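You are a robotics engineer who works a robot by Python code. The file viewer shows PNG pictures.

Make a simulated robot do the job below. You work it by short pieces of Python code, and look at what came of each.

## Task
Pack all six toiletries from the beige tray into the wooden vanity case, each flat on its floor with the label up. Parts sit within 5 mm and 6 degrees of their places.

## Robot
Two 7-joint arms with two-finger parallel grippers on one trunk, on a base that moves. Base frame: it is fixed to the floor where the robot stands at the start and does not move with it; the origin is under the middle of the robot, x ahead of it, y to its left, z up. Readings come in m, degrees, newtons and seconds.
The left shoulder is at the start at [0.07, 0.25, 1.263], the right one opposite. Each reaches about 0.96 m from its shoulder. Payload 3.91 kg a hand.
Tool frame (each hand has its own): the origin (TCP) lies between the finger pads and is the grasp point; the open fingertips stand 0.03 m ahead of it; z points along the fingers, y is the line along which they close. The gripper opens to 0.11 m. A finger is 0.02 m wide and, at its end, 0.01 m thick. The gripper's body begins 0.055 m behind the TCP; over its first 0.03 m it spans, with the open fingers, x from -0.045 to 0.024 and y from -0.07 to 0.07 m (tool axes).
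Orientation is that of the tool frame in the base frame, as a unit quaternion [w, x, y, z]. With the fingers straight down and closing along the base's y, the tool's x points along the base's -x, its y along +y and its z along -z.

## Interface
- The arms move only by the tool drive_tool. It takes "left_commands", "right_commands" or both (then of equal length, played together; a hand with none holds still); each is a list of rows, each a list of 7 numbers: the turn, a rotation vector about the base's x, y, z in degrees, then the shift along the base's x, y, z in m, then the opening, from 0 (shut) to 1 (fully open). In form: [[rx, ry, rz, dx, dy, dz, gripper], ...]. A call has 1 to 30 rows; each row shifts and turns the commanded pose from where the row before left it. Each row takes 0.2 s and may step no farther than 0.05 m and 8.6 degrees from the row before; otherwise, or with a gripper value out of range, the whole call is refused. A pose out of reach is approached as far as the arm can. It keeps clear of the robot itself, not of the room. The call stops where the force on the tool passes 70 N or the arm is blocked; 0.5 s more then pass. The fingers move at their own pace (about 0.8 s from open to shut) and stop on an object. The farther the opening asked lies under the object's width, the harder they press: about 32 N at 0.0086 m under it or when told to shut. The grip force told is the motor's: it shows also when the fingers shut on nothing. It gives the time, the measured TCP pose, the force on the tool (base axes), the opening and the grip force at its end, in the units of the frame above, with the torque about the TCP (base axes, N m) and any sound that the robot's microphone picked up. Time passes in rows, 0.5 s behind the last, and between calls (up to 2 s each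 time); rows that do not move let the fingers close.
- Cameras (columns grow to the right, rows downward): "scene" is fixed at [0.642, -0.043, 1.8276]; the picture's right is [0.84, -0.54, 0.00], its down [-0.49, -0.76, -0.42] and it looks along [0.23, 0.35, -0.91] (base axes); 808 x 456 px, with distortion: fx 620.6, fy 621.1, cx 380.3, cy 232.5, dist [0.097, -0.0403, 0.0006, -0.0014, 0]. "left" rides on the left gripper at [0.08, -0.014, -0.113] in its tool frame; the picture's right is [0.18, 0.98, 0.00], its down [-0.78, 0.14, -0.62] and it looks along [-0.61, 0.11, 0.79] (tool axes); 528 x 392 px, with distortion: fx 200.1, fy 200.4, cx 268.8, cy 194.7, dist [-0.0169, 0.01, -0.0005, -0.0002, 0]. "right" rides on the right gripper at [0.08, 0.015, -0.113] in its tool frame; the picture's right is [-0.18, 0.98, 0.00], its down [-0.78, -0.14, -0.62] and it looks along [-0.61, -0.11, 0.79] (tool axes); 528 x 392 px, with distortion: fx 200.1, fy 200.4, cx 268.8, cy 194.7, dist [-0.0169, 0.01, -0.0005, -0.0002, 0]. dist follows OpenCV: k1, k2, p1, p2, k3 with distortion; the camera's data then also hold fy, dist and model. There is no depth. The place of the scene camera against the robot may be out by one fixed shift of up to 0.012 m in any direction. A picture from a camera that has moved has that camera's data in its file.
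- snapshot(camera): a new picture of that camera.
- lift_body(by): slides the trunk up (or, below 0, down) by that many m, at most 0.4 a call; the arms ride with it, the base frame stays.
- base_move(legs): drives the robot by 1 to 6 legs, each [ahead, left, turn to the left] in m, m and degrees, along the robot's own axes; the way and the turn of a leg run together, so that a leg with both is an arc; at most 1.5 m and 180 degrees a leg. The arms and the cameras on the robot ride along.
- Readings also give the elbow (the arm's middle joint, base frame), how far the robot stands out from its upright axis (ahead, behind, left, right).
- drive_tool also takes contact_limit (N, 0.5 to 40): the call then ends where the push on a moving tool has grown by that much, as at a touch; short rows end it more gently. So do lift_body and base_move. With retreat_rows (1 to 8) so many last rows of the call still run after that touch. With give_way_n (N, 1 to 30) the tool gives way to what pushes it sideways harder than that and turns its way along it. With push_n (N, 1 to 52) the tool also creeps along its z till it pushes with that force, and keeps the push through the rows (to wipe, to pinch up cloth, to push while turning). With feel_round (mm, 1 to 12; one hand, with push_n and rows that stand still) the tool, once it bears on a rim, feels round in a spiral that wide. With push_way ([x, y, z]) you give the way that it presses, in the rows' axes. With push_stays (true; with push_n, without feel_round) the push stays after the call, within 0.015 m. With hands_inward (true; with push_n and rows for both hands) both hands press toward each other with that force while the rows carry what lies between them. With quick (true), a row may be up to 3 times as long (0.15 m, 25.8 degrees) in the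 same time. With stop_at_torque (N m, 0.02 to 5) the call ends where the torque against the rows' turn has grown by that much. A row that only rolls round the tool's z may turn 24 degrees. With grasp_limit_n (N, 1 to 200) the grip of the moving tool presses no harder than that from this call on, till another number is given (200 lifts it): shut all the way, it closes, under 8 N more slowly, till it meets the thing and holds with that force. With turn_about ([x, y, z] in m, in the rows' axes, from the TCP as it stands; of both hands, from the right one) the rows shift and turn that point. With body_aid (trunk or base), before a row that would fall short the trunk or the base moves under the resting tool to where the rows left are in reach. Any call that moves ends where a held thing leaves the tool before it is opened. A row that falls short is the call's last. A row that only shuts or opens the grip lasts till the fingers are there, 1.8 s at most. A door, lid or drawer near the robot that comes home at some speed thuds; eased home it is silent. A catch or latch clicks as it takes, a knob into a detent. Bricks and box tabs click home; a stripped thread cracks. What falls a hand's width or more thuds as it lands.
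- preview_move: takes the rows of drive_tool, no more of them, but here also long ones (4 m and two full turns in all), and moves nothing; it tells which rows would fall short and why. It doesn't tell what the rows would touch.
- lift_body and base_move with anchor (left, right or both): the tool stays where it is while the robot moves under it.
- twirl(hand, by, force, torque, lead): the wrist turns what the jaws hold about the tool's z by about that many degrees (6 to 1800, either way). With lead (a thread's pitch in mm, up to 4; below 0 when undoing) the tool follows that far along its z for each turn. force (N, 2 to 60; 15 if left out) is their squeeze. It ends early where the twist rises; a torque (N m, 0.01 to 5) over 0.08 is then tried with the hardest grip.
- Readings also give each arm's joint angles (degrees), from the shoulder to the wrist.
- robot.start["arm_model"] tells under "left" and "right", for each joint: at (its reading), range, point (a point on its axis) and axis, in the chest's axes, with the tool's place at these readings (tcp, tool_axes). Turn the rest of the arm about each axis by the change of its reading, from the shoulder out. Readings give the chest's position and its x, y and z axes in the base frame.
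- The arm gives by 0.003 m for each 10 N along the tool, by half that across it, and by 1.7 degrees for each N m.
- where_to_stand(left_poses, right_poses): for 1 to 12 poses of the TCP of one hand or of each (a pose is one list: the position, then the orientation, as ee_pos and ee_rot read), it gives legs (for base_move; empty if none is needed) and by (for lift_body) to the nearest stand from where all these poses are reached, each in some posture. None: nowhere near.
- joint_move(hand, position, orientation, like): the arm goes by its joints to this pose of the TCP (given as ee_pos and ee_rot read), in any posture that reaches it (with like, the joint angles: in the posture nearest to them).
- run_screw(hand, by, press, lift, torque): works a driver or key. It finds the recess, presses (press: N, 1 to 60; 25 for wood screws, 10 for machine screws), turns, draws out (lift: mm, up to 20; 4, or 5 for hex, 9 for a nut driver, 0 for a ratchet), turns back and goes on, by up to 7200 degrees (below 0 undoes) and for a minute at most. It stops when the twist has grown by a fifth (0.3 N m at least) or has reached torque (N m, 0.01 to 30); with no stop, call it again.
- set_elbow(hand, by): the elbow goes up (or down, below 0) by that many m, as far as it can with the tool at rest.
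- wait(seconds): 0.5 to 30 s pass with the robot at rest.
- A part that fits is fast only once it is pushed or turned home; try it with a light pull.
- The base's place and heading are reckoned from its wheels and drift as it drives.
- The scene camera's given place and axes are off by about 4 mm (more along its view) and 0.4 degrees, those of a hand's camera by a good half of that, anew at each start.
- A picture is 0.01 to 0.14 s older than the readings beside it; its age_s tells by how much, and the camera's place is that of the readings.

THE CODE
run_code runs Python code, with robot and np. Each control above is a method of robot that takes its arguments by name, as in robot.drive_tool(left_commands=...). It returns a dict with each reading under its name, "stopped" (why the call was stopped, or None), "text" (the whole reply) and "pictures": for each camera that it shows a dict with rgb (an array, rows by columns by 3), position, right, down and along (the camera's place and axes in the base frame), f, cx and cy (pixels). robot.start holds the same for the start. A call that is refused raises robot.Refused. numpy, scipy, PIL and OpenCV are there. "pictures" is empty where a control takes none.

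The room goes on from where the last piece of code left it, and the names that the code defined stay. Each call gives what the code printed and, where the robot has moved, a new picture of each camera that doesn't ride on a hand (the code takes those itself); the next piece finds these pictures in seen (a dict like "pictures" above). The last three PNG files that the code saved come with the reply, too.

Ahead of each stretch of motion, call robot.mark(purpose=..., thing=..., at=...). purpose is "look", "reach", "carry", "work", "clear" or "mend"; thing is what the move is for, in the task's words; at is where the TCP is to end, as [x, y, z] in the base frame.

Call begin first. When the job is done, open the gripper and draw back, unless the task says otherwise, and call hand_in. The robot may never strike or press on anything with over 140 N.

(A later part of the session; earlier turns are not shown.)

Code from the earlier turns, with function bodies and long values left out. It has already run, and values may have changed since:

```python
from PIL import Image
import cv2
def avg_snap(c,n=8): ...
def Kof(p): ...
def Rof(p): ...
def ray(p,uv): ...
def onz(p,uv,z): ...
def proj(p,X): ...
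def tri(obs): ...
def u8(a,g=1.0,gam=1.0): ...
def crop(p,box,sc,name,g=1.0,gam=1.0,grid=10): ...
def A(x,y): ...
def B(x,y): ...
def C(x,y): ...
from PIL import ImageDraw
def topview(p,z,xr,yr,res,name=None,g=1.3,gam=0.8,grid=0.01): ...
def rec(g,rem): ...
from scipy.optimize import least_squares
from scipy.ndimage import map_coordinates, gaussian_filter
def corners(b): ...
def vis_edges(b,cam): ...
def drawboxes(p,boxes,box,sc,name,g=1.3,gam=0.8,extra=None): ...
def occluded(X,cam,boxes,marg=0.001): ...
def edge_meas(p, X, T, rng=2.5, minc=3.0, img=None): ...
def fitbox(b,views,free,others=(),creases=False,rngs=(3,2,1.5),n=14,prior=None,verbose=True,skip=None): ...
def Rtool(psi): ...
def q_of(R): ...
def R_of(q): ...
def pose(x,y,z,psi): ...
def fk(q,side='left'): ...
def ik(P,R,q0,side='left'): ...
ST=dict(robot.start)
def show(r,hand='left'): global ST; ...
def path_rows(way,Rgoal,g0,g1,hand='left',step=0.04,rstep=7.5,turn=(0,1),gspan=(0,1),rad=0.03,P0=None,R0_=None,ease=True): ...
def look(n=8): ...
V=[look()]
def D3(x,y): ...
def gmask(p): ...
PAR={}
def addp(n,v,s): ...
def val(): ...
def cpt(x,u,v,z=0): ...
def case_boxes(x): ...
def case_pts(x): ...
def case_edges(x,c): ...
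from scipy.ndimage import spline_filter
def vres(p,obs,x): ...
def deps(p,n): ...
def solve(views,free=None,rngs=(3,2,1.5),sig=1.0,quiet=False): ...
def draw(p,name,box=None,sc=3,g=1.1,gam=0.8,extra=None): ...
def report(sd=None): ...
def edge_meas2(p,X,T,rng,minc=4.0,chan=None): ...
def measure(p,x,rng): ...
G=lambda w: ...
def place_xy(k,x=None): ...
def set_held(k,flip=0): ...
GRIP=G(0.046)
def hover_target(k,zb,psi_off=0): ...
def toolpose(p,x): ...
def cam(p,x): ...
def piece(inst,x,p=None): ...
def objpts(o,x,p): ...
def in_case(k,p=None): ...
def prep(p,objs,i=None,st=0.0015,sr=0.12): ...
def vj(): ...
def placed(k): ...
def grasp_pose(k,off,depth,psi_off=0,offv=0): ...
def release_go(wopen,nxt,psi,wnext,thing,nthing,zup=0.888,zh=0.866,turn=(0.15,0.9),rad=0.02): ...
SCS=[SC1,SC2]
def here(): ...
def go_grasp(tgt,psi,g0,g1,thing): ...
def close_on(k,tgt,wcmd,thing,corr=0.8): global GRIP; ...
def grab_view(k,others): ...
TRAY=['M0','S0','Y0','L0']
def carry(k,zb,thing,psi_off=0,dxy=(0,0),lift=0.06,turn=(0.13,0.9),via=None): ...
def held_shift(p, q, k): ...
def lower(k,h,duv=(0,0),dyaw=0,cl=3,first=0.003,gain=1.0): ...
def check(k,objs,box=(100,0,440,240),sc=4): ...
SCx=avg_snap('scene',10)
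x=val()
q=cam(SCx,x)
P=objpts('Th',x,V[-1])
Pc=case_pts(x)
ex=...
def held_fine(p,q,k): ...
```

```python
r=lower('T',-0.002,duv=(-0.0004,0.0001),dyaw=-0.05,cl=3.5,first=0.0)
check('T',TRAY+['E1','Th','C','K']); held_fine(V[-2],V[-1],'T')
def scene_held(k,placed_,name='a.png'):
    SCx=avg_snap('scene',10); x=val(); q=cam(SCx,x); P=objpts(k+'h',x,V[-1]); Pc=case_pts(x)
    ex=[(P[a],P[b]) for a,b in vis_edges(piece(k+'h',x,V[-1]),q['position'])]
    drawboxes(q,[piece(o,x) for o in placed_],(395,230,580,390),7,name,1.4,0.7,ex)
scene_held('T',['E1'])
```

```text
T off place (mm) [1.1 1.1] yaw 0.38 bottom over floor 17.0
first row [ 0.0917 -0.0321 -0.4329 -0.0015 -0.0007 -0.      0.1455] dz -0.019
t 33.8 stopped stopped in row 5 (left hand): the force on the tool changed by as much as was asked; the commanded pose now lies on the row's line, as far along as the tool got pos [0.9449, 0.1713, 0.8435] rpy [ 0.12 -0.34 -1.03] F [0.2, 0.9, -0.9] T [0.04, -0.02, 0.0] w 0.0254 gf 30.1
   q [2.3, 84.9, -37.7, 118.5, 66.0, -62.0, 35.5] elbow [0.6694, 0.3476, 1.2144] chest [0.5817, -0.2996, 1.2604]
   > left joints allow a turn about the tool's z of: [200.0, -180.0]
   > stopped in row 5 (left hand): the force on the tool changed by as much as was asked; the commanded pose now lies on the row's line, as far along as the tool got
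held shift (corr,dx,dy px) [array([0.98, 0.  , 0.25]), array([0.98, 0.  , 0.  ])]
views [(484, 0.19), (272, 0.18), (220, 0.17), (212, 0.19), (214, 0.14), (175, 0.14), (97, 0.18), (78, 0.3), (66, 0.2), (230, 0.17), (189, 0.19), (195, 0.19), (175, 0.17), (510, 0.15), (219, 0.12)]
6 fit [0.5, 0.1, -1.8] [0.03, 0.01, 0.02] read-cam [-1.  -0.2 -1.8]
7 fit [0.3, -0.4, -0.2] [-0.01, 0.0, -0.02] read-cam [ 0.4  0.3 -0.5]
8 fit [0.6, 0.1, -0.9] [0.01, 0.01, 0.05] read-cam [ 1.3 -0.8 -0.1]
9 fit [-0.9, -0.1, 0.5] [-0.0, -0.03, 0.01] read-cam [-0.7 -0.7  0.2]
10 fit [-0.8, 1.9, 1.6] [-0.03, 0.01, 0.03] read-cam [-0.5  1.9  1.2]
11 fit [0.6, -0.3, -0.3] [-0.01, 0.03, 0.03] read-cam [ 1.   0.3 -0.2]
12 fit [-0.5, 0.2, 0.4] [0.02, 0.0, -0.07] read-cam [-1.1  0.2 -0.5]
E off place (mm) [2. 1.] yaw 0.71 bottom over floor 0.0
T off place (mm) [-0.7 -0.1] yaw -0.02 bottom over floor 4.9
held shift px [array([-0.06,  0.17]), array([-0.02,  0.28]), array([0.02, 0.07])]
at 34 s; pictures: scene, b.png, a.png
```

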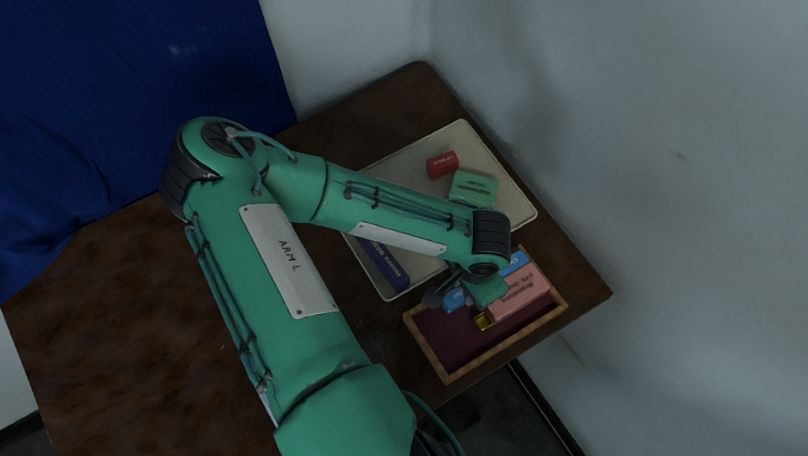

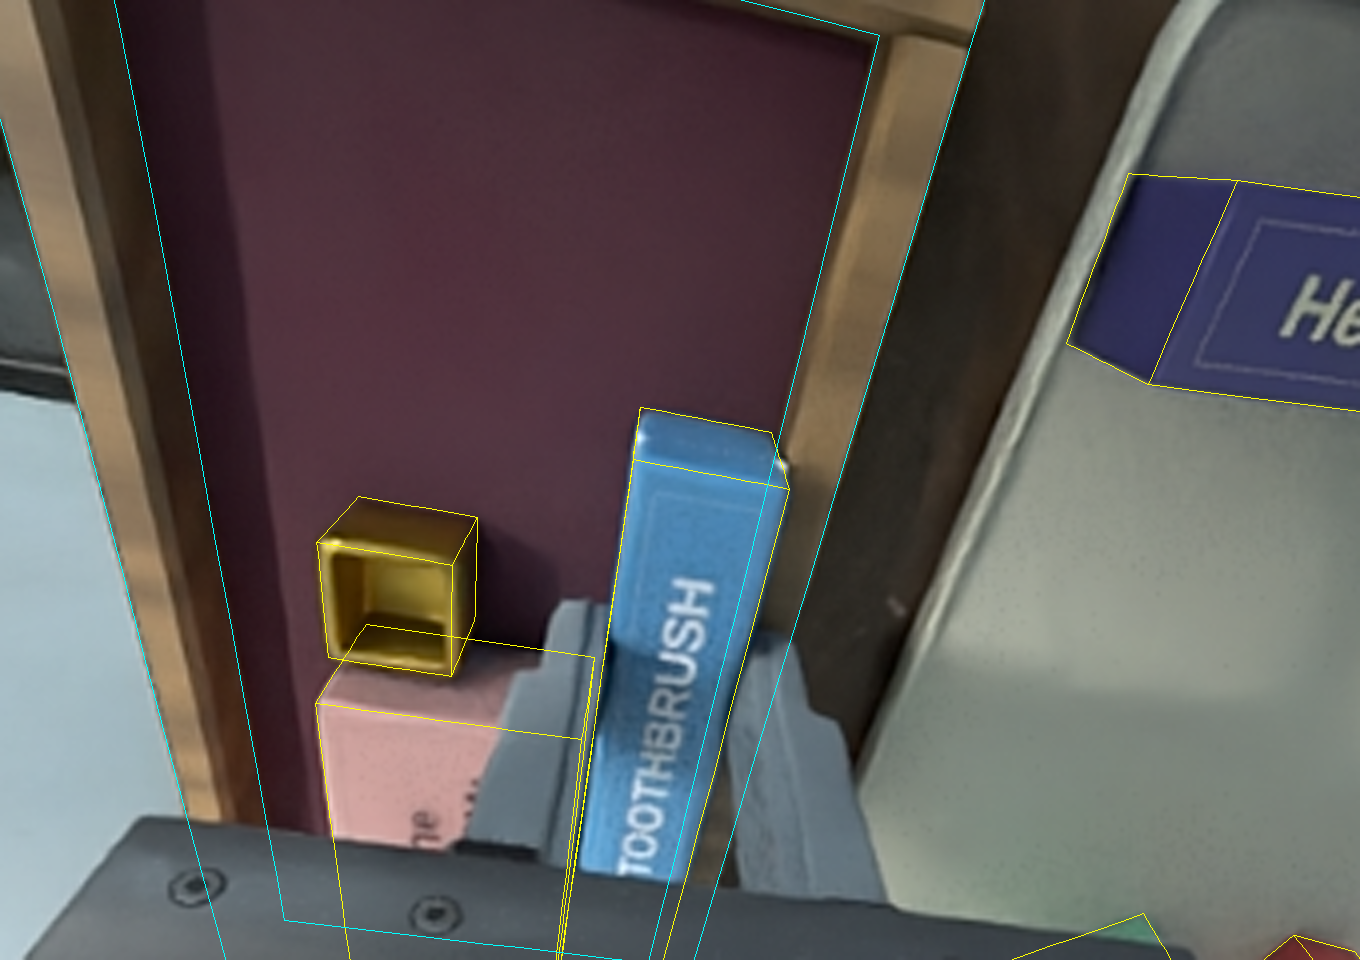

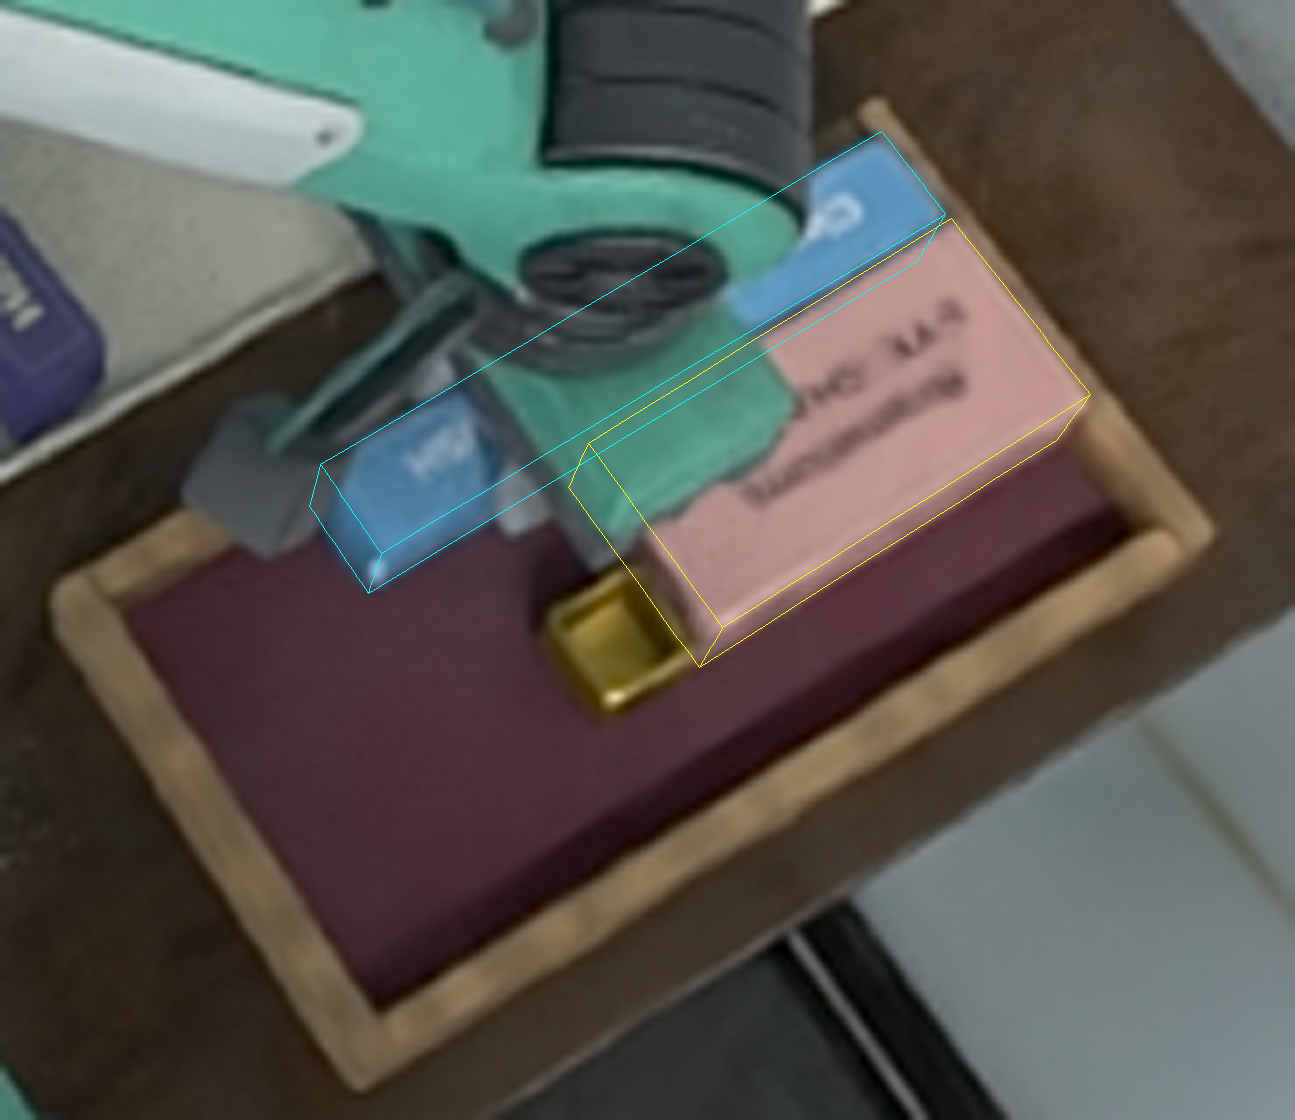

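```python
r=robot.drive_tool(left_commands=[[0,0,0,0,0,-0.002,GRIP],[0,0,0,0,0,-0.0015,GRIP],[0,0,0,0,0,0,GRIP],[0,0,0,0,0,0,GRIP]]); show(r); print(r['text'])
check('T',TRAY+['E1','Th','C','K']); held_fine(V[-2],V[-1],'T')
```

```text
t 34.7 stopped None pos [0.9452, 0.1715, 0.8431] rpy [ 0.34  0.   -1.26] F [-0.7, 0.0, 7.3] T [0.0, 0.36, -0.05] w 0.0254 gf 30.5
   q [2.5, 84.5, -37.6, 118.1, 66.1, -62.8, 35.1] elbow [0.6725, 0.3483, 1.2125] chest [0.5824, -0.3005, 1.261]
   > left joints allow a turn about the tool's z of: [200.0, -180.0]
time_s: 34.7
left_ee_pos: [0.9452, 0.1715, 0.8431]
left_ee_rot: [0.0, 0.011, 1.0, 0.003]
left_wrist_force: [-0.7, 0.0, 7.3]
left_mean force: [0.29, 1.63, 6.87]
left_ft_torque: [0.0, 0.36, -0.05]
left_grip_width: 0.0254
left_finger_force: 30.5
left_joint angles: [2.5, 84.5, -37.6, 118.1, 66.1, -62.8, 35.1]
left_elbow: [0.6725, 0.3483, 1.2125]
right_ee_pos: [0.9491, -0.524, 1.1005]
right_ee_rot: [-0.001, 0.002, 1.0, -0.002]
right_wrist_force: [0.3, 0.3, 0.2]
right_mean force: [0.05, 0.19, -0.19]
right_ft_torque: [0.0, 0.01, 0.01]
right_grip_width: 0.11
right_finger_force: 0.0
right_joint angles: [80.4, 58.3, -73.0, 140.2, -86.5, 99.6, -98.5]
right_elbow: [0.8723, -0.881, 1.2292]
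left joints allow a turn about the tool's z of: [200.0, -180.0]
trunk travel left (down, up): [-0.697, 0.243]
robot x, y, heading: [0.583, -0.2983, -0.4]
stands out: [0.422, 0.29, 0.722, 0.654]
chest position: [0.5824, -0.3005, 1.261]
chest axes: [[1.0, -0.0038, -0.002], [0.0038, 1.0, -0.0002], [0.002, 0.0002, 1.0]]
held shift (corr,dx,dy px) [array([1., 0., 0.]), array([1., 0., 0.])]
views [(484, 0.19), (272, 0.18), (220, 0.17), (212, 0.2), (216, 0.17), (178, 0.15), (97, 0.18), (80, 0.31), (66, 0.19), (232, 0.18), (189, 0.18), (194, 0.18), (175, 0.16), (177, 0.18), (509, 0.15), (219, 0.13)]
7 fit [0.3, -0.3, -0.2] [-0.01, 0.0, -0.01] read-cam [ 0.4  0.3 -0.5]
8 fit [0.6, 0.1, -0.9] [0.0, 0.01, 0.06] read-cam [ 1.3 -0.8 -0.1]
9 fit [-0.7, -0.0, 0.5] [-0.02, -0.03, 0.02] read-cam [-0.7 -0.7  0.2]
10 fit [-0.6, 2.0, 1.6] [-0.04, 0.01, 0.05] read-cam [-0.5  1.9  1.2]
11 fit [0.8, -0.2, -0.4] [-0.02, 0.03, 0.04] read-cam [ 1.   0.3 -0.2]
12 fit [-0.3, 0.3, 0.4] [0.0, 0.01, -0.06] read-cam [-1.1  0.2 -0.5]
13 fit [-0.8, -0.5, 0.5] [0.08, -0.04, 0.01] read-cam [-1.6 -0.6 -0.4]
E off place (mm) [2.1 1. ] yaw 0.75 bottom over floor 0.0
T off place (mm) [-0.6  0.1] yaw -0.13 bottom over floor 4.2
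held shift px [array([-0.03,  0.06]), array([-0., -0.]), array([0.01, 0.  ])]
at 35 s; pictures: scene, b.png
```

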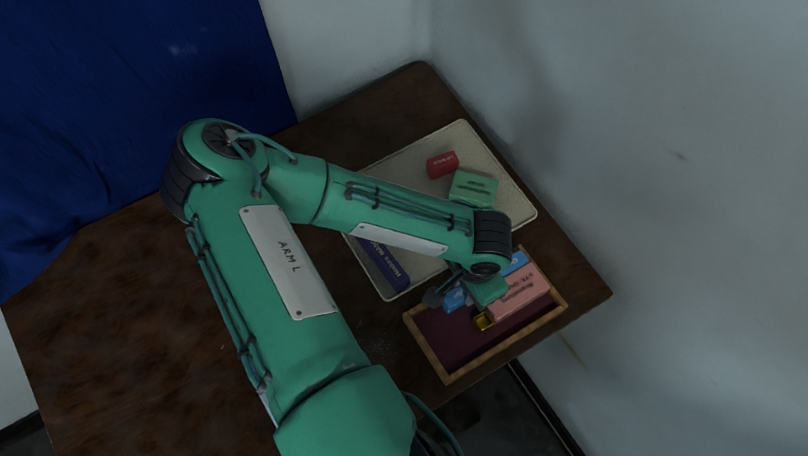

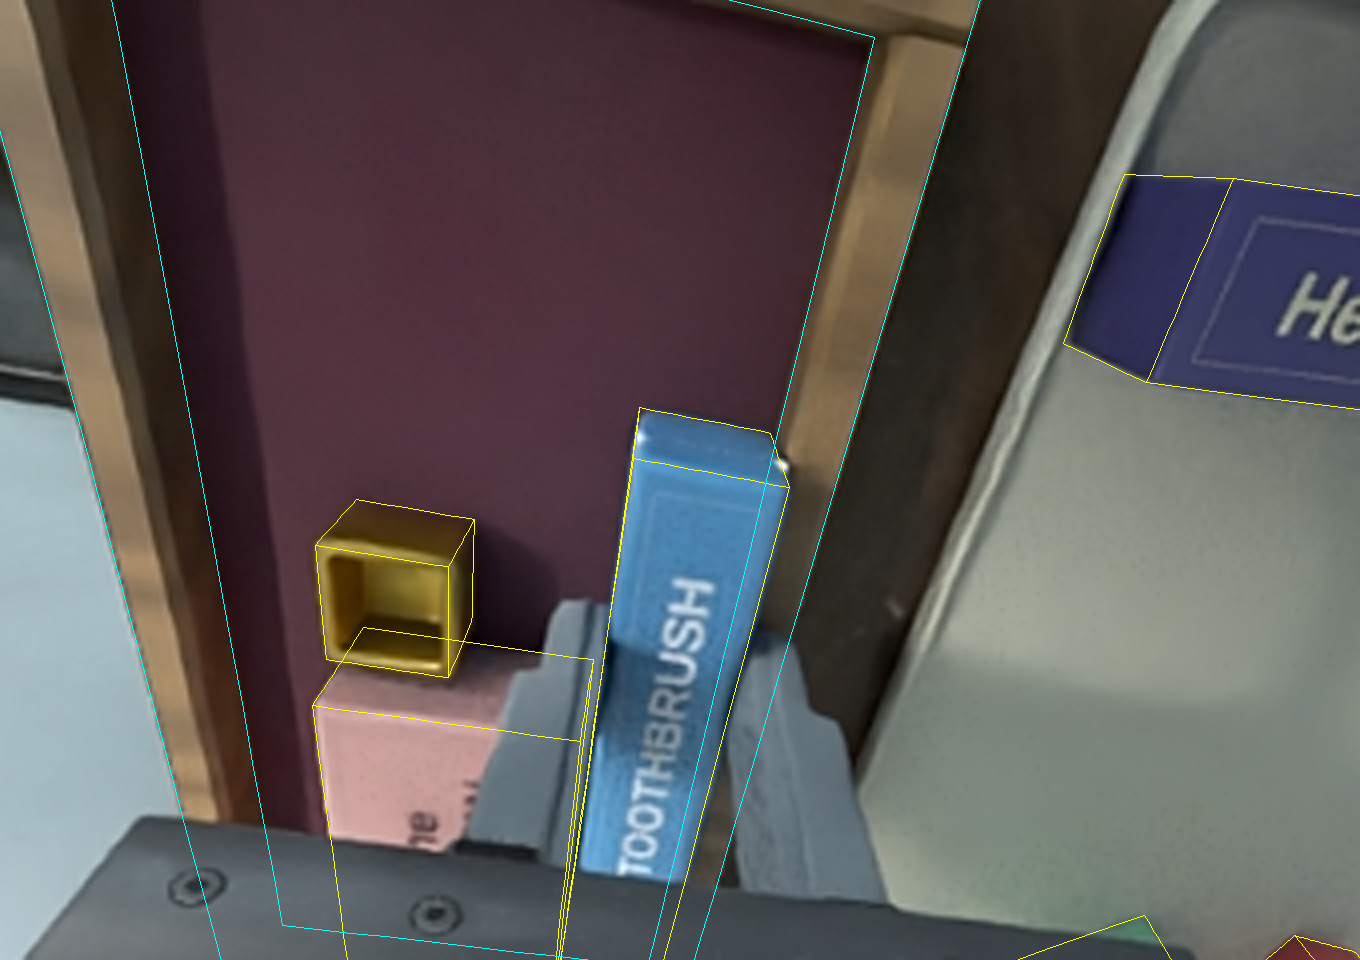

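```python
addp('zp',0.7935,0.0006)
def piece(inst,x,p=None):
    k=inst[0]
    if inst[1]=='h':
        t,Rt,_=toolpose(p,x)
        R=Rt@np.diag([-1.,1,-1]); c=t+R@np.array([x[inst+'_x'],x[inst+'_y'],x[inst+'_z']])
        psi=np.degrees(np.arctan2(R[1,0],R[0,0]))
        return np.array([c[0],c[1],psi+x[inst+'_a'],x[k+'_L'],x[k+'_W'],c[2]-x[k+'_H'],c[2]])
    z0=x['zt'] if inst[1]=='0' else x['zp']
    return np.array([x[inst+'_x'],x[inst+'_y'],x[inst+'_a'],x[k+'_L'],x[k+'_W'],z0,z0+x[k+'_H']])
PAR['zf'][2]=0.004; PAR['hc_tz'][2]=0.001
solve(V+SCS,rngs=(3,2,1.5)); report(); in_case('E'); in_case('T')
x=val(); print([ (p['id'],round(piece(o,x,p)[5],4),round(piece(o,x,p)[6],4)) for p in V for o in p['objs'] if o[1:]=='h'])
ims=[]
for p in (V[0],V[1],V[2],V[7]):
    row=[]
    for sg in (-1,1):
        c=proj(p,p['tcp']+p['R']@[0.01,sg*p['w']/2,0.03])[0]; x0,y0=int(c[0])-15,int(c[1])-10
        a=u8(p['rgb'][y0:y0+30,x0:x0+30],1.3,0.7); im=Image.fromarray(cv2.resize(a,None,fx=12,fy=12,interpolation=cv2.INTER_CUBIC)); d=ImageDraw.Draw(im)
        P=corners([0,sg*(p['w']/2+0.005),0,0.02,0.01,0.0,0.03])@p['R'].T+p['tcp']; uv=(proj(cam({**p,'id':None},x),P)-[x0-.5,y0-.5])*12
        for a_,b_ in ((4,5),(5,6),(6,7),(7,4),(0,4),(3,7),(1,5),(2,6)): d.line([tuple(uv[a_]),tuple(uv[b_])],fill=(255,255,0))
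        d.text((2,2),str((x0,y0)),fill=(255,0,0)); row.append(np.array(im))
    ims.append(np.vstack(row))
Image.fromarray(np.hstack(ims)).save('a.png')
```

```text
views [(482, 0.16), (275, 0.19), (219, 0.19), (212, 0.2), (212, 0.16), (180, 0.17), (97, 0.17), (79, 0.29), (66, 0.2), (231, 0.16), (189, 0.18), (195, 0.18), (174, 0.17), (178, 0.18), (506, 0.13), (220, 0.12)]
hc [0.1, 0.2, -0.1] [-0.0, -0.12, -0.08] sc [-0.1, 2.9, -16.3] [-0.44, 0.19, 0.27]
{'zt': 0.7836, 'C_x': 0.9587, 'C_y': 0.1287, 'C_a': -1.018, 'C_L': 0.2267, 'C_W': 0.115, 'C_t': 0.0093, 'zf': 0.7885, 'zr': 0.808, 'zk': 0.8134, 'K_u': -0.0135, 'K_v': -0.014, 'K_W': 0.0244, 'zp': 0.793}
T LWH [164.4, 25.5, 32.3] {'T0': [1.064, 0.4529, -2.08], 'Th': [0.041, -0.0006, -0.02]}
M LWH [139.2, 26.3, 33.8] {'M0': [0.8652, 0.3075, -86.96]}
E LWH [109.0, 53.1, 32.2] {'E0': [0.9479, 0.3317, -60.58], 'Eh': [0.0014, -0.0004, 0.27], 'E1': [1.0156, 0.1289, -1.07]}
S LWH [81.6, 53.0, 32.2] {'S0': [1.0774, 0.3251, -48.77]}
Y LWH [53.2, 53.3, 33.5] {'Y0': [0.8944, 0.4382, -1.85]}
L LWH [54.0, 26.2, 33.2] {'L0': [1.0611, 0.4014, -9.93]}
E off place (mm) [0.9 1.2] yaw -0.05 bottom over floor 4.5
T off place (mm) [-0.6  0. ] yaw -0.14 bottom over floor 4.9
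[(3, np.float64(0.7849), np.float64(0.8171)), (4, np.float64(0.8255), np.float64(0.8576)), (5, np.float64(0.7929), np.float64(0.8251)), (8, np.float64(0.7851), np.float64(0.8174)), (9, np.float64(0.8291), np.float64(0.8613)), (10, np.float64(0.8127), np.float64(0.845)), (11, np.float64(0.8064), np.float64(0.8387)), (12, np.float64(0.7942), np.float64(0.8265)), (13, np.float64(0.7934), np.float64(0.8257))]
at 35 s; pictures: a.png
```

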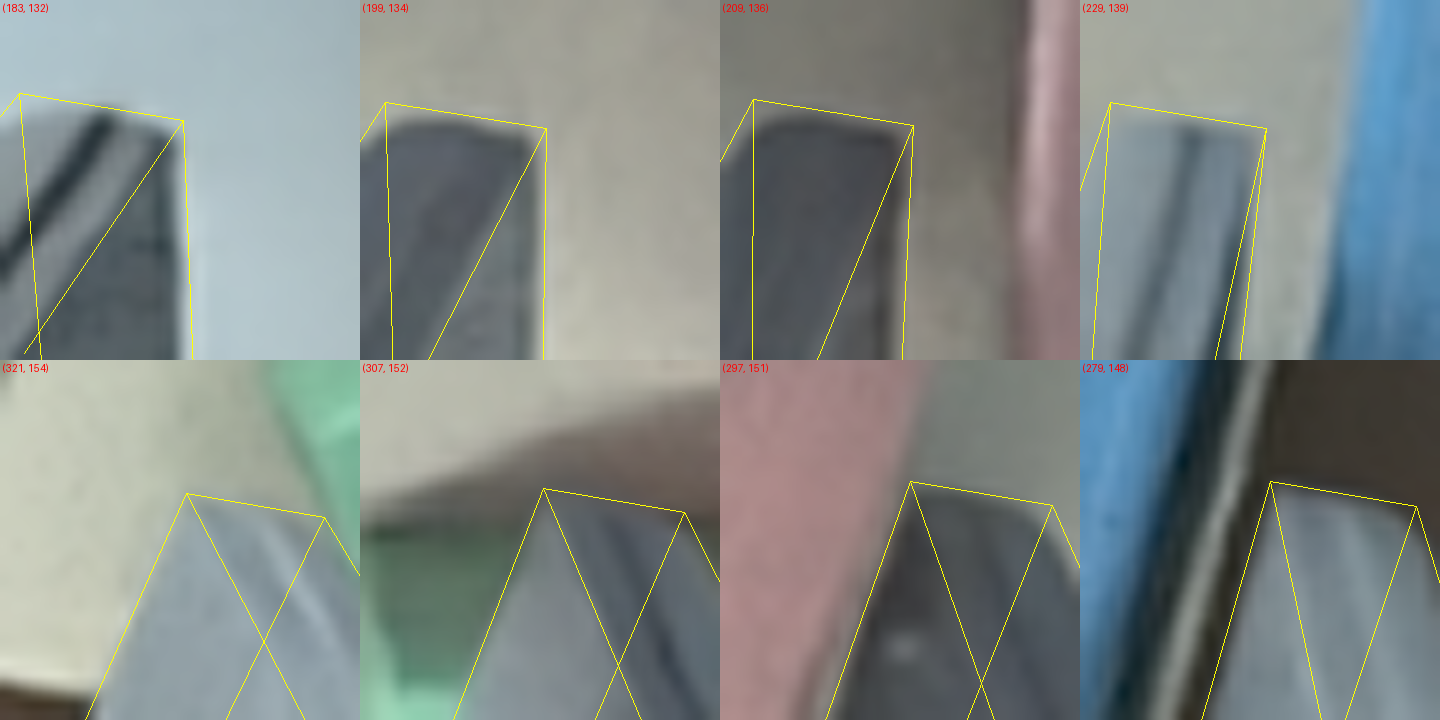

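```python
def placed(k):
    d,a,b=in_case(k); addp(k+'1_x',b[0],0.001); addp(k+'1_y',b[1],0.001); addp(k+'1_a',b[2],0.5); return b
b=placed('T')
def release_go(wopen,nxt,psi,wnext,thing,nthing,zup=0.89,zh=0.868,turn=(0.15,0.9),rad=0.02,unload=0.0):
    t,R=here()
    robot.mark(purpose='clear',thing=thing,at=[float(t[0]),float(t[1]),zup])
    rows=([[0,0,0,0,0,unload,GRIP]] if unload else [])+[[0,0,0,0,0,0,G(wopen)]]
    r=robot.drive_tool(left_commands=rows); show(r)
    rows=path_rows([[t[0],t[1],zup],[nxt[0],nxt[1],zup],[nxt[0],nxt[1],zh]],Rtool(psi),G(wopen),G(wnext),turn=turn,gspan=(0.2,0.8),rad=rad,P0=t,R0_=R)
    print(len(rows),robot.preview_move(left_commands=rows)['text'])
    robot.mark(purpose='reach',thing=nthing,at=list(map(float,nxt)))
    r=robot.drive_tool(left_commands=rows); show(r)
tgt,psi=grasp_pose('L',0,0.007); print(tgt,psi)
release_go(0.034,tgt,psi,0.040,'toothbrush','lip balm',unload=0.002)
DONE=['E1','T1']
V.append(look()); prep(V[-1],TRAY+DONE+['C','K'],len(V)-1)
SC3=avg_snap('scene',10); prep(SC3,DONE+['C','K']); SCS.append(SC3)
solve(V+SCS,rngs=(3,2,1.5)); report(); vj(); in_case('E'); in_case('T')
draw(SC3,'a.png',(390,235,580,395),7); draw(V[-1],'b.png')
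```

```text
T off place (mm) [-0.6  0. ] yaw -0.14 bottom over floor 4.9
[1.0611 0.4014 0.8398] -9.927606853051058
t 35.4 stopped None pos [0.9454, 0.1712, 0.8431] rpy [ 0.   -0.34 -1.15] F [-0.3, -0.1, -0.5] T [0.0, 0.0, -0.02] w 0.0338 gf 0.0
   q [2.3, 84.8, -37.7, 118.3, 66.3, -62.0, 35.2] elbow [0.6726, 0.3483, 1.2139] chest [0.5826, -0.2991, 1.2619]
   > left joints allow a turn about the tool's z of: [200.0, -180.0]
10 every row is in reach
t 37.8 stopped None pos [1.0613, 0.4043, 0.8665] rpy [ -0.52  -0.62 -10.21] F [-0.2, 0.0, 0.6] T [-0.02, -0.02, 0.03] w 0.0397 gf 0.0
   q [18.2, 74.1, -29.7, 73.3, 78.9, -75.1, -18.8] elbow [0.7027, 0.3304, 1.155] chest [0.5829, -0.2986, 1.262]
   > left joints allow a turn about the tool's z of: [150.0, -190.0]
views [(484, 0.18), (274, 0.18), (219, 0.18), (212, 0.2), (211, 0.15), (180, 0.18), (97, 0.17), (79, 0.29), (66, 0.21), (232, 0.16), (189, 0.18), (194, 0.19), (173, 0.17), (178, 0.19), (83, 0.17), (508, 0.14), (222, 0.11), (230, 0.13)]
hc [0.3, 0.2, -0.5] [0.01, -0.12, -0.07] sc [-1.0, 4.3, -15.1] [-0.52, 0.17, 0.25]
{'zt': 0.784, 'C_x': 0.9586, 'C_y': 0.1288, 'C_a': -1.0237, 'C_L': 0.2269, 'C_W': 0.115, 'C_t': 0.0094, 'zf': 0.7889, 'zr': 0.8084, 'zk': 0.8141, 'K_u': -0.0138, 'K_v': -0.0139, 'K_W': 0.0244, 'zp': 0.7928}
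T LWH [164.6, 25.5, 32.2] {'T0': [1.0638, 0.453, -2.09], 'Th': [0.0408, -0.0006, -0.02], 'T1': [0.9872, 0.1702, -1.23]}
M LWH [139.2, 26.3, 33.8] {'M0': [0.865, 0.3076, -86.97]}
E LWH [108.8, 53.2, 32.2] {'E0': [0.9476, 0.3318, -60.6], 'Eh': [0.0011, -0.0005, 0.2], 'E1': [1.0155, 0.1288, -1.0]}
S LWH [81.6, 53.2, 32.2] {'S0': [1.0771, 0.3251, -48.82]}
Y LWH [53.2, 53.3, 33.4] {'Y0': [0.8942, 0.4383, -1.85]}
L LWH [54.1, 26.3, 33.2] {'L0': [1.0609, 0.4014, -9.95]}
8 fit [0.5, 0.2, -0.6] [0.0, 0.0, 0.04] read-cam [ 1.3 -0.8 -0.1]
9 fit [-0.7, 0.0, 0.6] [-0.0, -0.03, 0.01] read-cam [-0.7 -0.7  0.2]
10 fit [-0.6, 2.0, 1.7] [-0.03, 0.02, 0.03] read-cam [-0.5  1.9  1.2]
11 fit [0.8, -0.1, -0.3] [-0.01, 0.03, 0.02] read-cam [ 1.   0.3 -0.2]
12 fit [-0.3, 0.4, 0.4] [0.01, 0.01, -0.07] read-cam [-1.1  0.2 -0.5]
13 fit [-0.8, -0.4, 0.5] [0.09, -0.03, 0.0] read-cam [-1.6 -0.6 -0.4]
14 fit [-0.2, -1.1, -0.3] [-0.03, 0.0, 0.01] read-cam [ 0.3  0.2 -0.2]
E off place (mm) [0.9 1. ] yaw 0.03 bottom over floor 3.9
T off place (mm) [-0.1 -0. ] yaw -0.2 bottom over floor 3.9
at 38 s; pictures: scene, a.png, b.png
```

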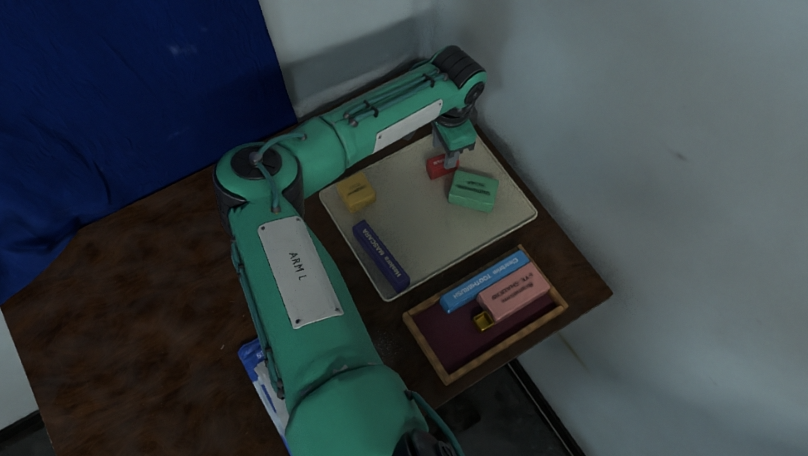

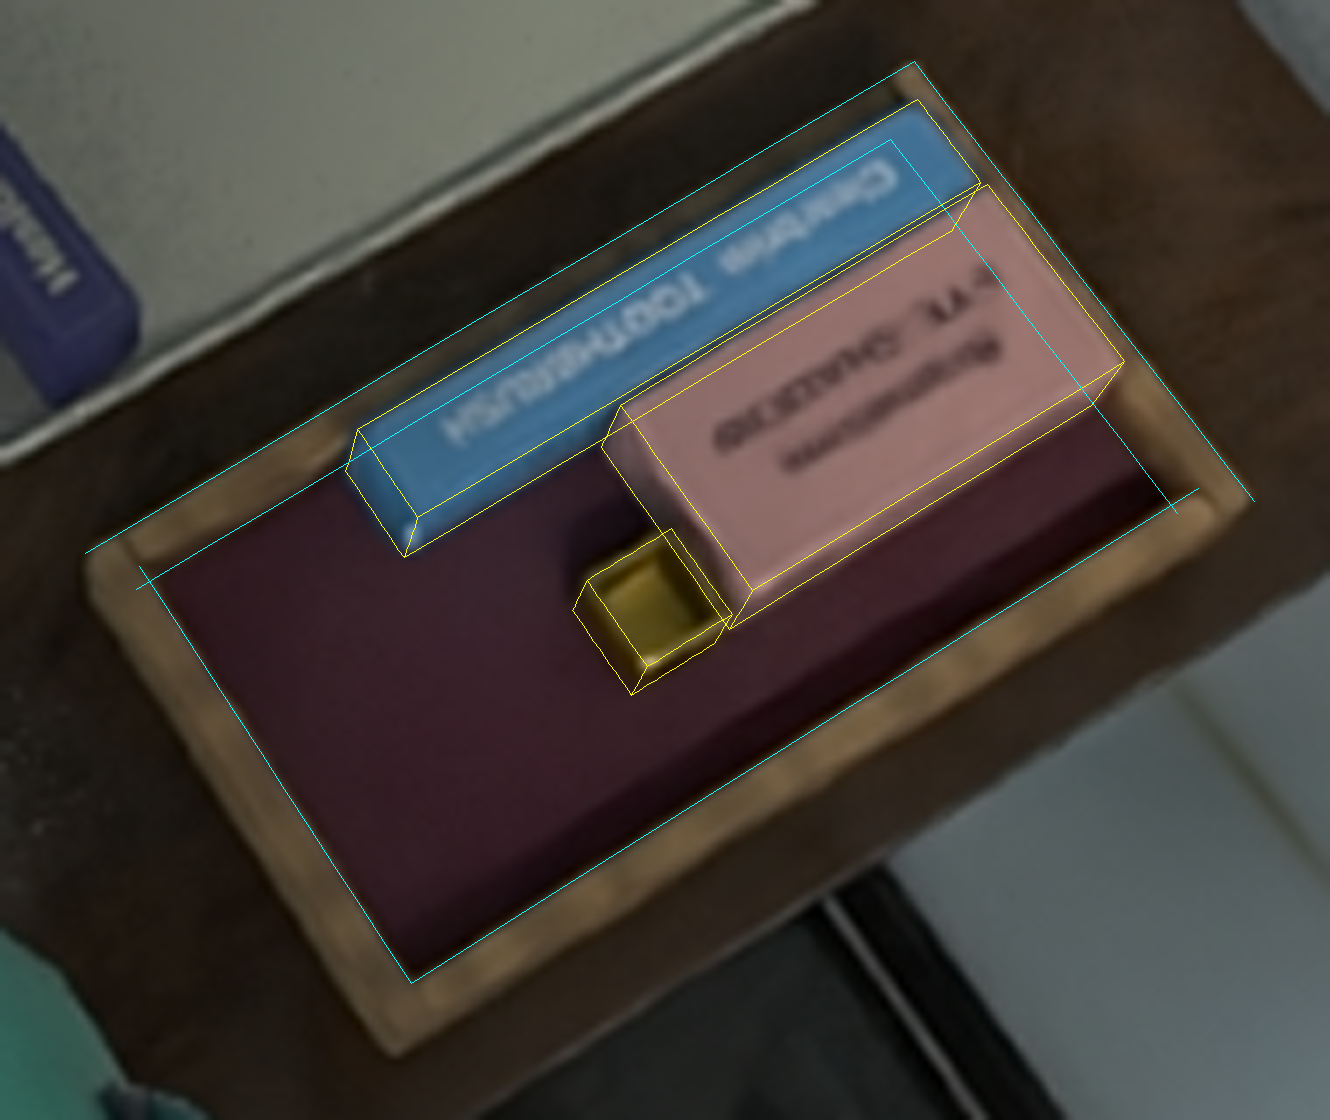

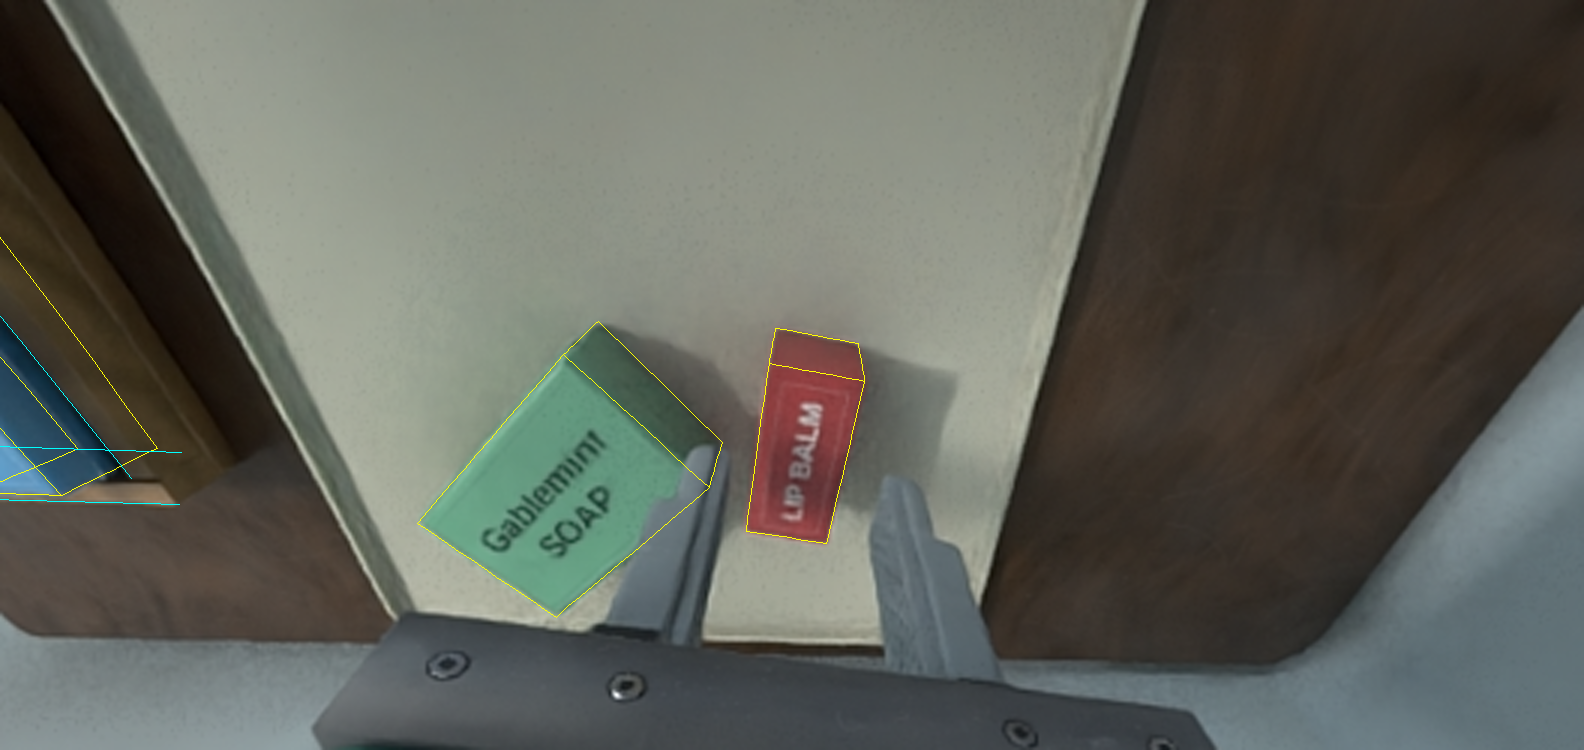

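```python
tgt,psi=grasp_pose('L',-0.003,0.0068)
go_grasp(tgt,psi,G(0.04),G(0.035),'lip balm')
V.append(look()); prep(V[-1],TRAY+DONE+['C','K'],len(V)-1)
solve(V+SCS,rngs=(3,2,1.5)); vj(); print(here()[0],grasp_pose('L',-0.003,0.0068))
draw(V[-1],'b.png',(150,60,400,240),6)
```

```text
vision tcp [1.0607 0.403  0.8664] target [1.058  0.402  0.8404] delta [-0.0028 -0.001  -0.026 ]
t 38.6 stopped None pos [1.0591, 0.3997, 0.8412] rpy [ 0.01 -0.11 -9.64] F [-0.2, 0.4, 0.0] T [-0.04, 0.01, 0.01] w 0.0345 gf 0.1
   q [17.5, 72.2, -30.5, 72.2, 77.0, -73.3, -18.0] elbow [0.7083, 0.328, 1.1403] chest [0.582, -0.2986, 1.2622]
   > left joints allow a turn about the tool's z of: [150.0, -190.0]
views [(483, 0.18), (273, 0.18), (219, 0.18), (212, 0.19), (213, 0.17), (180, 0.17), (97, 0.17), (79, 0.28), (65, 0.2), (231, 0.17), (189, 0.18), (194, 0.19), (174, 0.16), (178, 0.19), (84, 0.18), (59, 0.14), (508, 0.14), (223, 0.11), (233, 0.13)]
9 fit [-0.6, 0.0, 0.7] [-0.0, -0.03, 0.02] read-cam [-0.7 -0.7  0.2]
10 fit [-0.5, 2.1, 1.7] [-0.03, 0.02, 0.04] read-cam [-0.5  1.9  1.2]
11 fit [0.8, -0.1, -0.3] [-0.01, 0.03, 0.03] read-cam [ 1.   0.3 -0.2]
12 fit [-0.3, 0.4, 0.5] [0.01, 0.01, -0.06] read-cam [-1.1  0.2 -0.5]
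13 fit [-0.8, -0.3, 0.6] [0.09, -0.03, 0.01] read-cam [-1.6 -0.6 -0.4]
14 fit [-0.2, -1.1, -0.3] [-0.03, 0.0, 0.02] read-cam [ 0.3  0.2 -0.2]
15 fit [-0.5, 0.1, -0.5] [-0.0, 0.01, -0.05] read-cam [-0.2  0.5  0.6]
[1.0588 0.3993 0.8401] (array([1.0579, 0.402 , 0.8405]), -9.908696271861164)
at 39 s; pictures: scene, b.png
```

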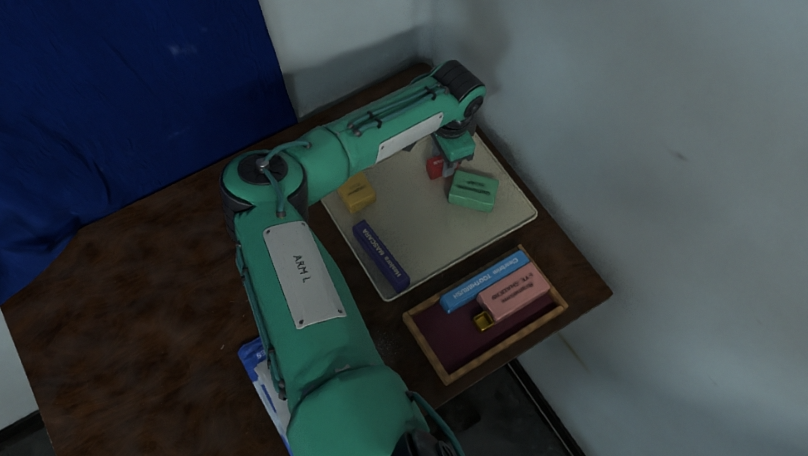

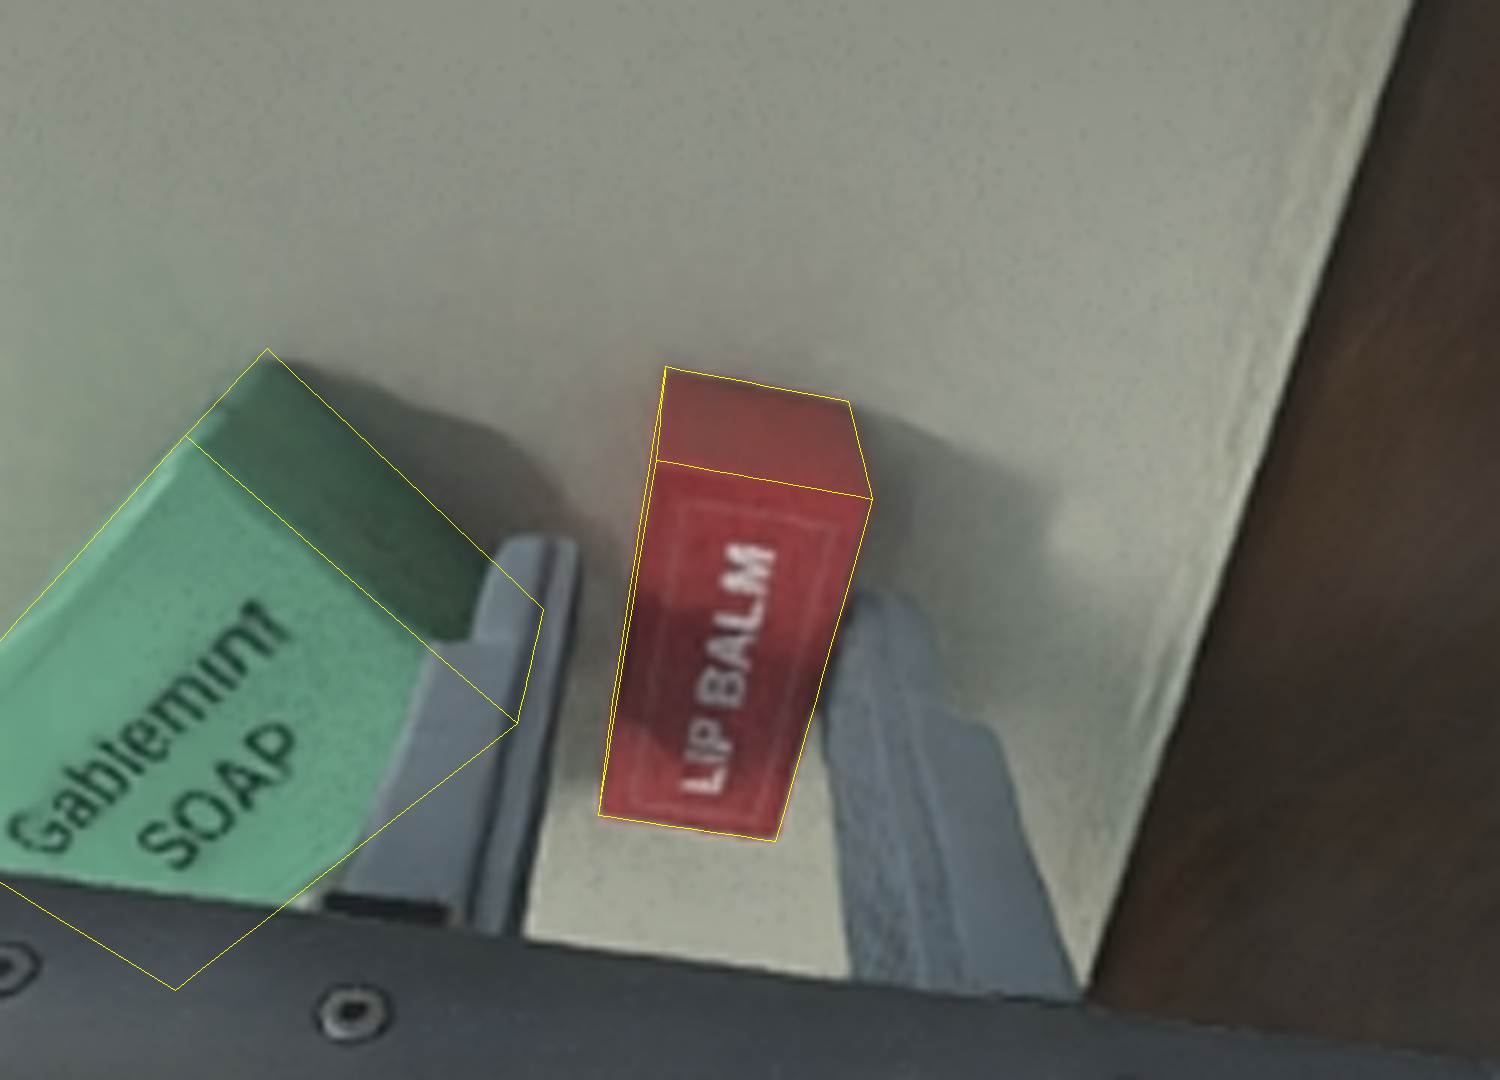

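```python
def close_on(k,tgt,wcmd,thing,corr=0.7):
    global GRIP
    t,R=here(); d=(tgt-t)*corr; GRIP=G(wcmd); w0=G(ST['left_grip_width'])
    robot.mark(purpose='reach',thing=thing,at=list(map(float,tgt)))
    rows=[[0,0,0,float(d[0]),float(d[1]),float(d[2]),w0],[0,0,0,0,0,0,GRIP]] if np.linalg.norm(d)>0.0008 else [[0,0,0,0,0,0,GRIP]]
    r=robot.drive_tool(left_commands=rows); show(r)
tgt,psi=grasp_pose('L',-0.003,0.0068); tgt[2]=here()[0][2]
close_on('L',tgt,0.019,'lip balm')
TRAY=['M0','S0','Y0']
grab_view('L',TRAY+DONE+['C','K'])
solve(V+SCS,rngs=(3,2,1.5)); report(); print(val()['Lh_z'])
draw(V[-1],'b.png',(150,60,400,240),6)
```

```text
t 39.3 stopped None pos [1.0567, 0.4025, 0.8404] rpy [ 0.02 -0.23 -9.76] F [0.0, 0.4, 1.8] T [-0.02, 0.0, -0.01] w 0.0255 gf 22.3
   q [17.4, 72.3, -30.4, 71.8, 77.2, -73.3, -18.5] elbow [0.7077, 0.3289, 1.1414] chest [0.5818, -0.2989, 1.2622]
   > left joints allow a turn about the tool's z of: [150.0, -190.0]
held prior [ 0.0026 -0.0003 -0.0252] -0.24921786388500777
views [(484, 0.19), (272, 0.18), (219, 0.18), (212, 0.19), (207, 0.15), (179, 0.17), (97, 0.17), (79, 0.28), (65, 0.19), (230, 0.16), (189, 0.18), (193, 0.19), (173, 0.16), (179, 0.18), (84, 0.16), (59, 0.13), (48, 0.18), (508, 0.14), (224, 0.11), (236, 0.13)]
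hc [0.6, 0.2, -0.4] [-0.0, -0.11, -0.04] sc [-1.4, 5.5, -14.1] [-0.59, 0.16, 0.23]
{'zt': 0.7841, 'C_x': 0.9586, 'C_y': 0.1288, 'C_a': -1.0487, 'C_L': 0.2271, 'C_W': 0.1151, 'C_t': 0.0094, 'zf': 0.7889, 'zr': 0.8084, 'zk': 0.8141, 'K_u': -0.0139, 'K_v': -0.0139, 'K_W': 0.0244, 'zp': 0.7928}
T LWH [164.7, 25.5, 32.2] {'T0': [1.0638, 0.453, -2.11], 'Th': [0.0407, -0.0007, -0.05], 'T1': [0.9873, 0.1703, -1.22]}
M LWH [139.2, 26.3, 33.7] {'M0': [0.8649, 0.3077, -86.99]}
E LWH [108.8, 53.2, 32.2] {'E0': [0.9475, 0.3319, -60.62], 'Eh': [0.0009, -0.0005, 0.18], 'E1': [1.0154, 0.1287, -1.01]}
S LWH [81.7, 53.3, 32.2] {'S0': [1.0769, 0.3251, -48.77]}
Y LWH [53.2, 53.3, 33.4] {'Y0': [0.8941, 0.4384, -1.87]}
L LWH [54.1, 26.2, 33.2] {'L0': [1.0609, 0.4014, -9.92], 'Lh': [0.0032, -0.0004, -0.07]}
-0.024928984468589675
at 39 s; pictures: scene, b.png
```

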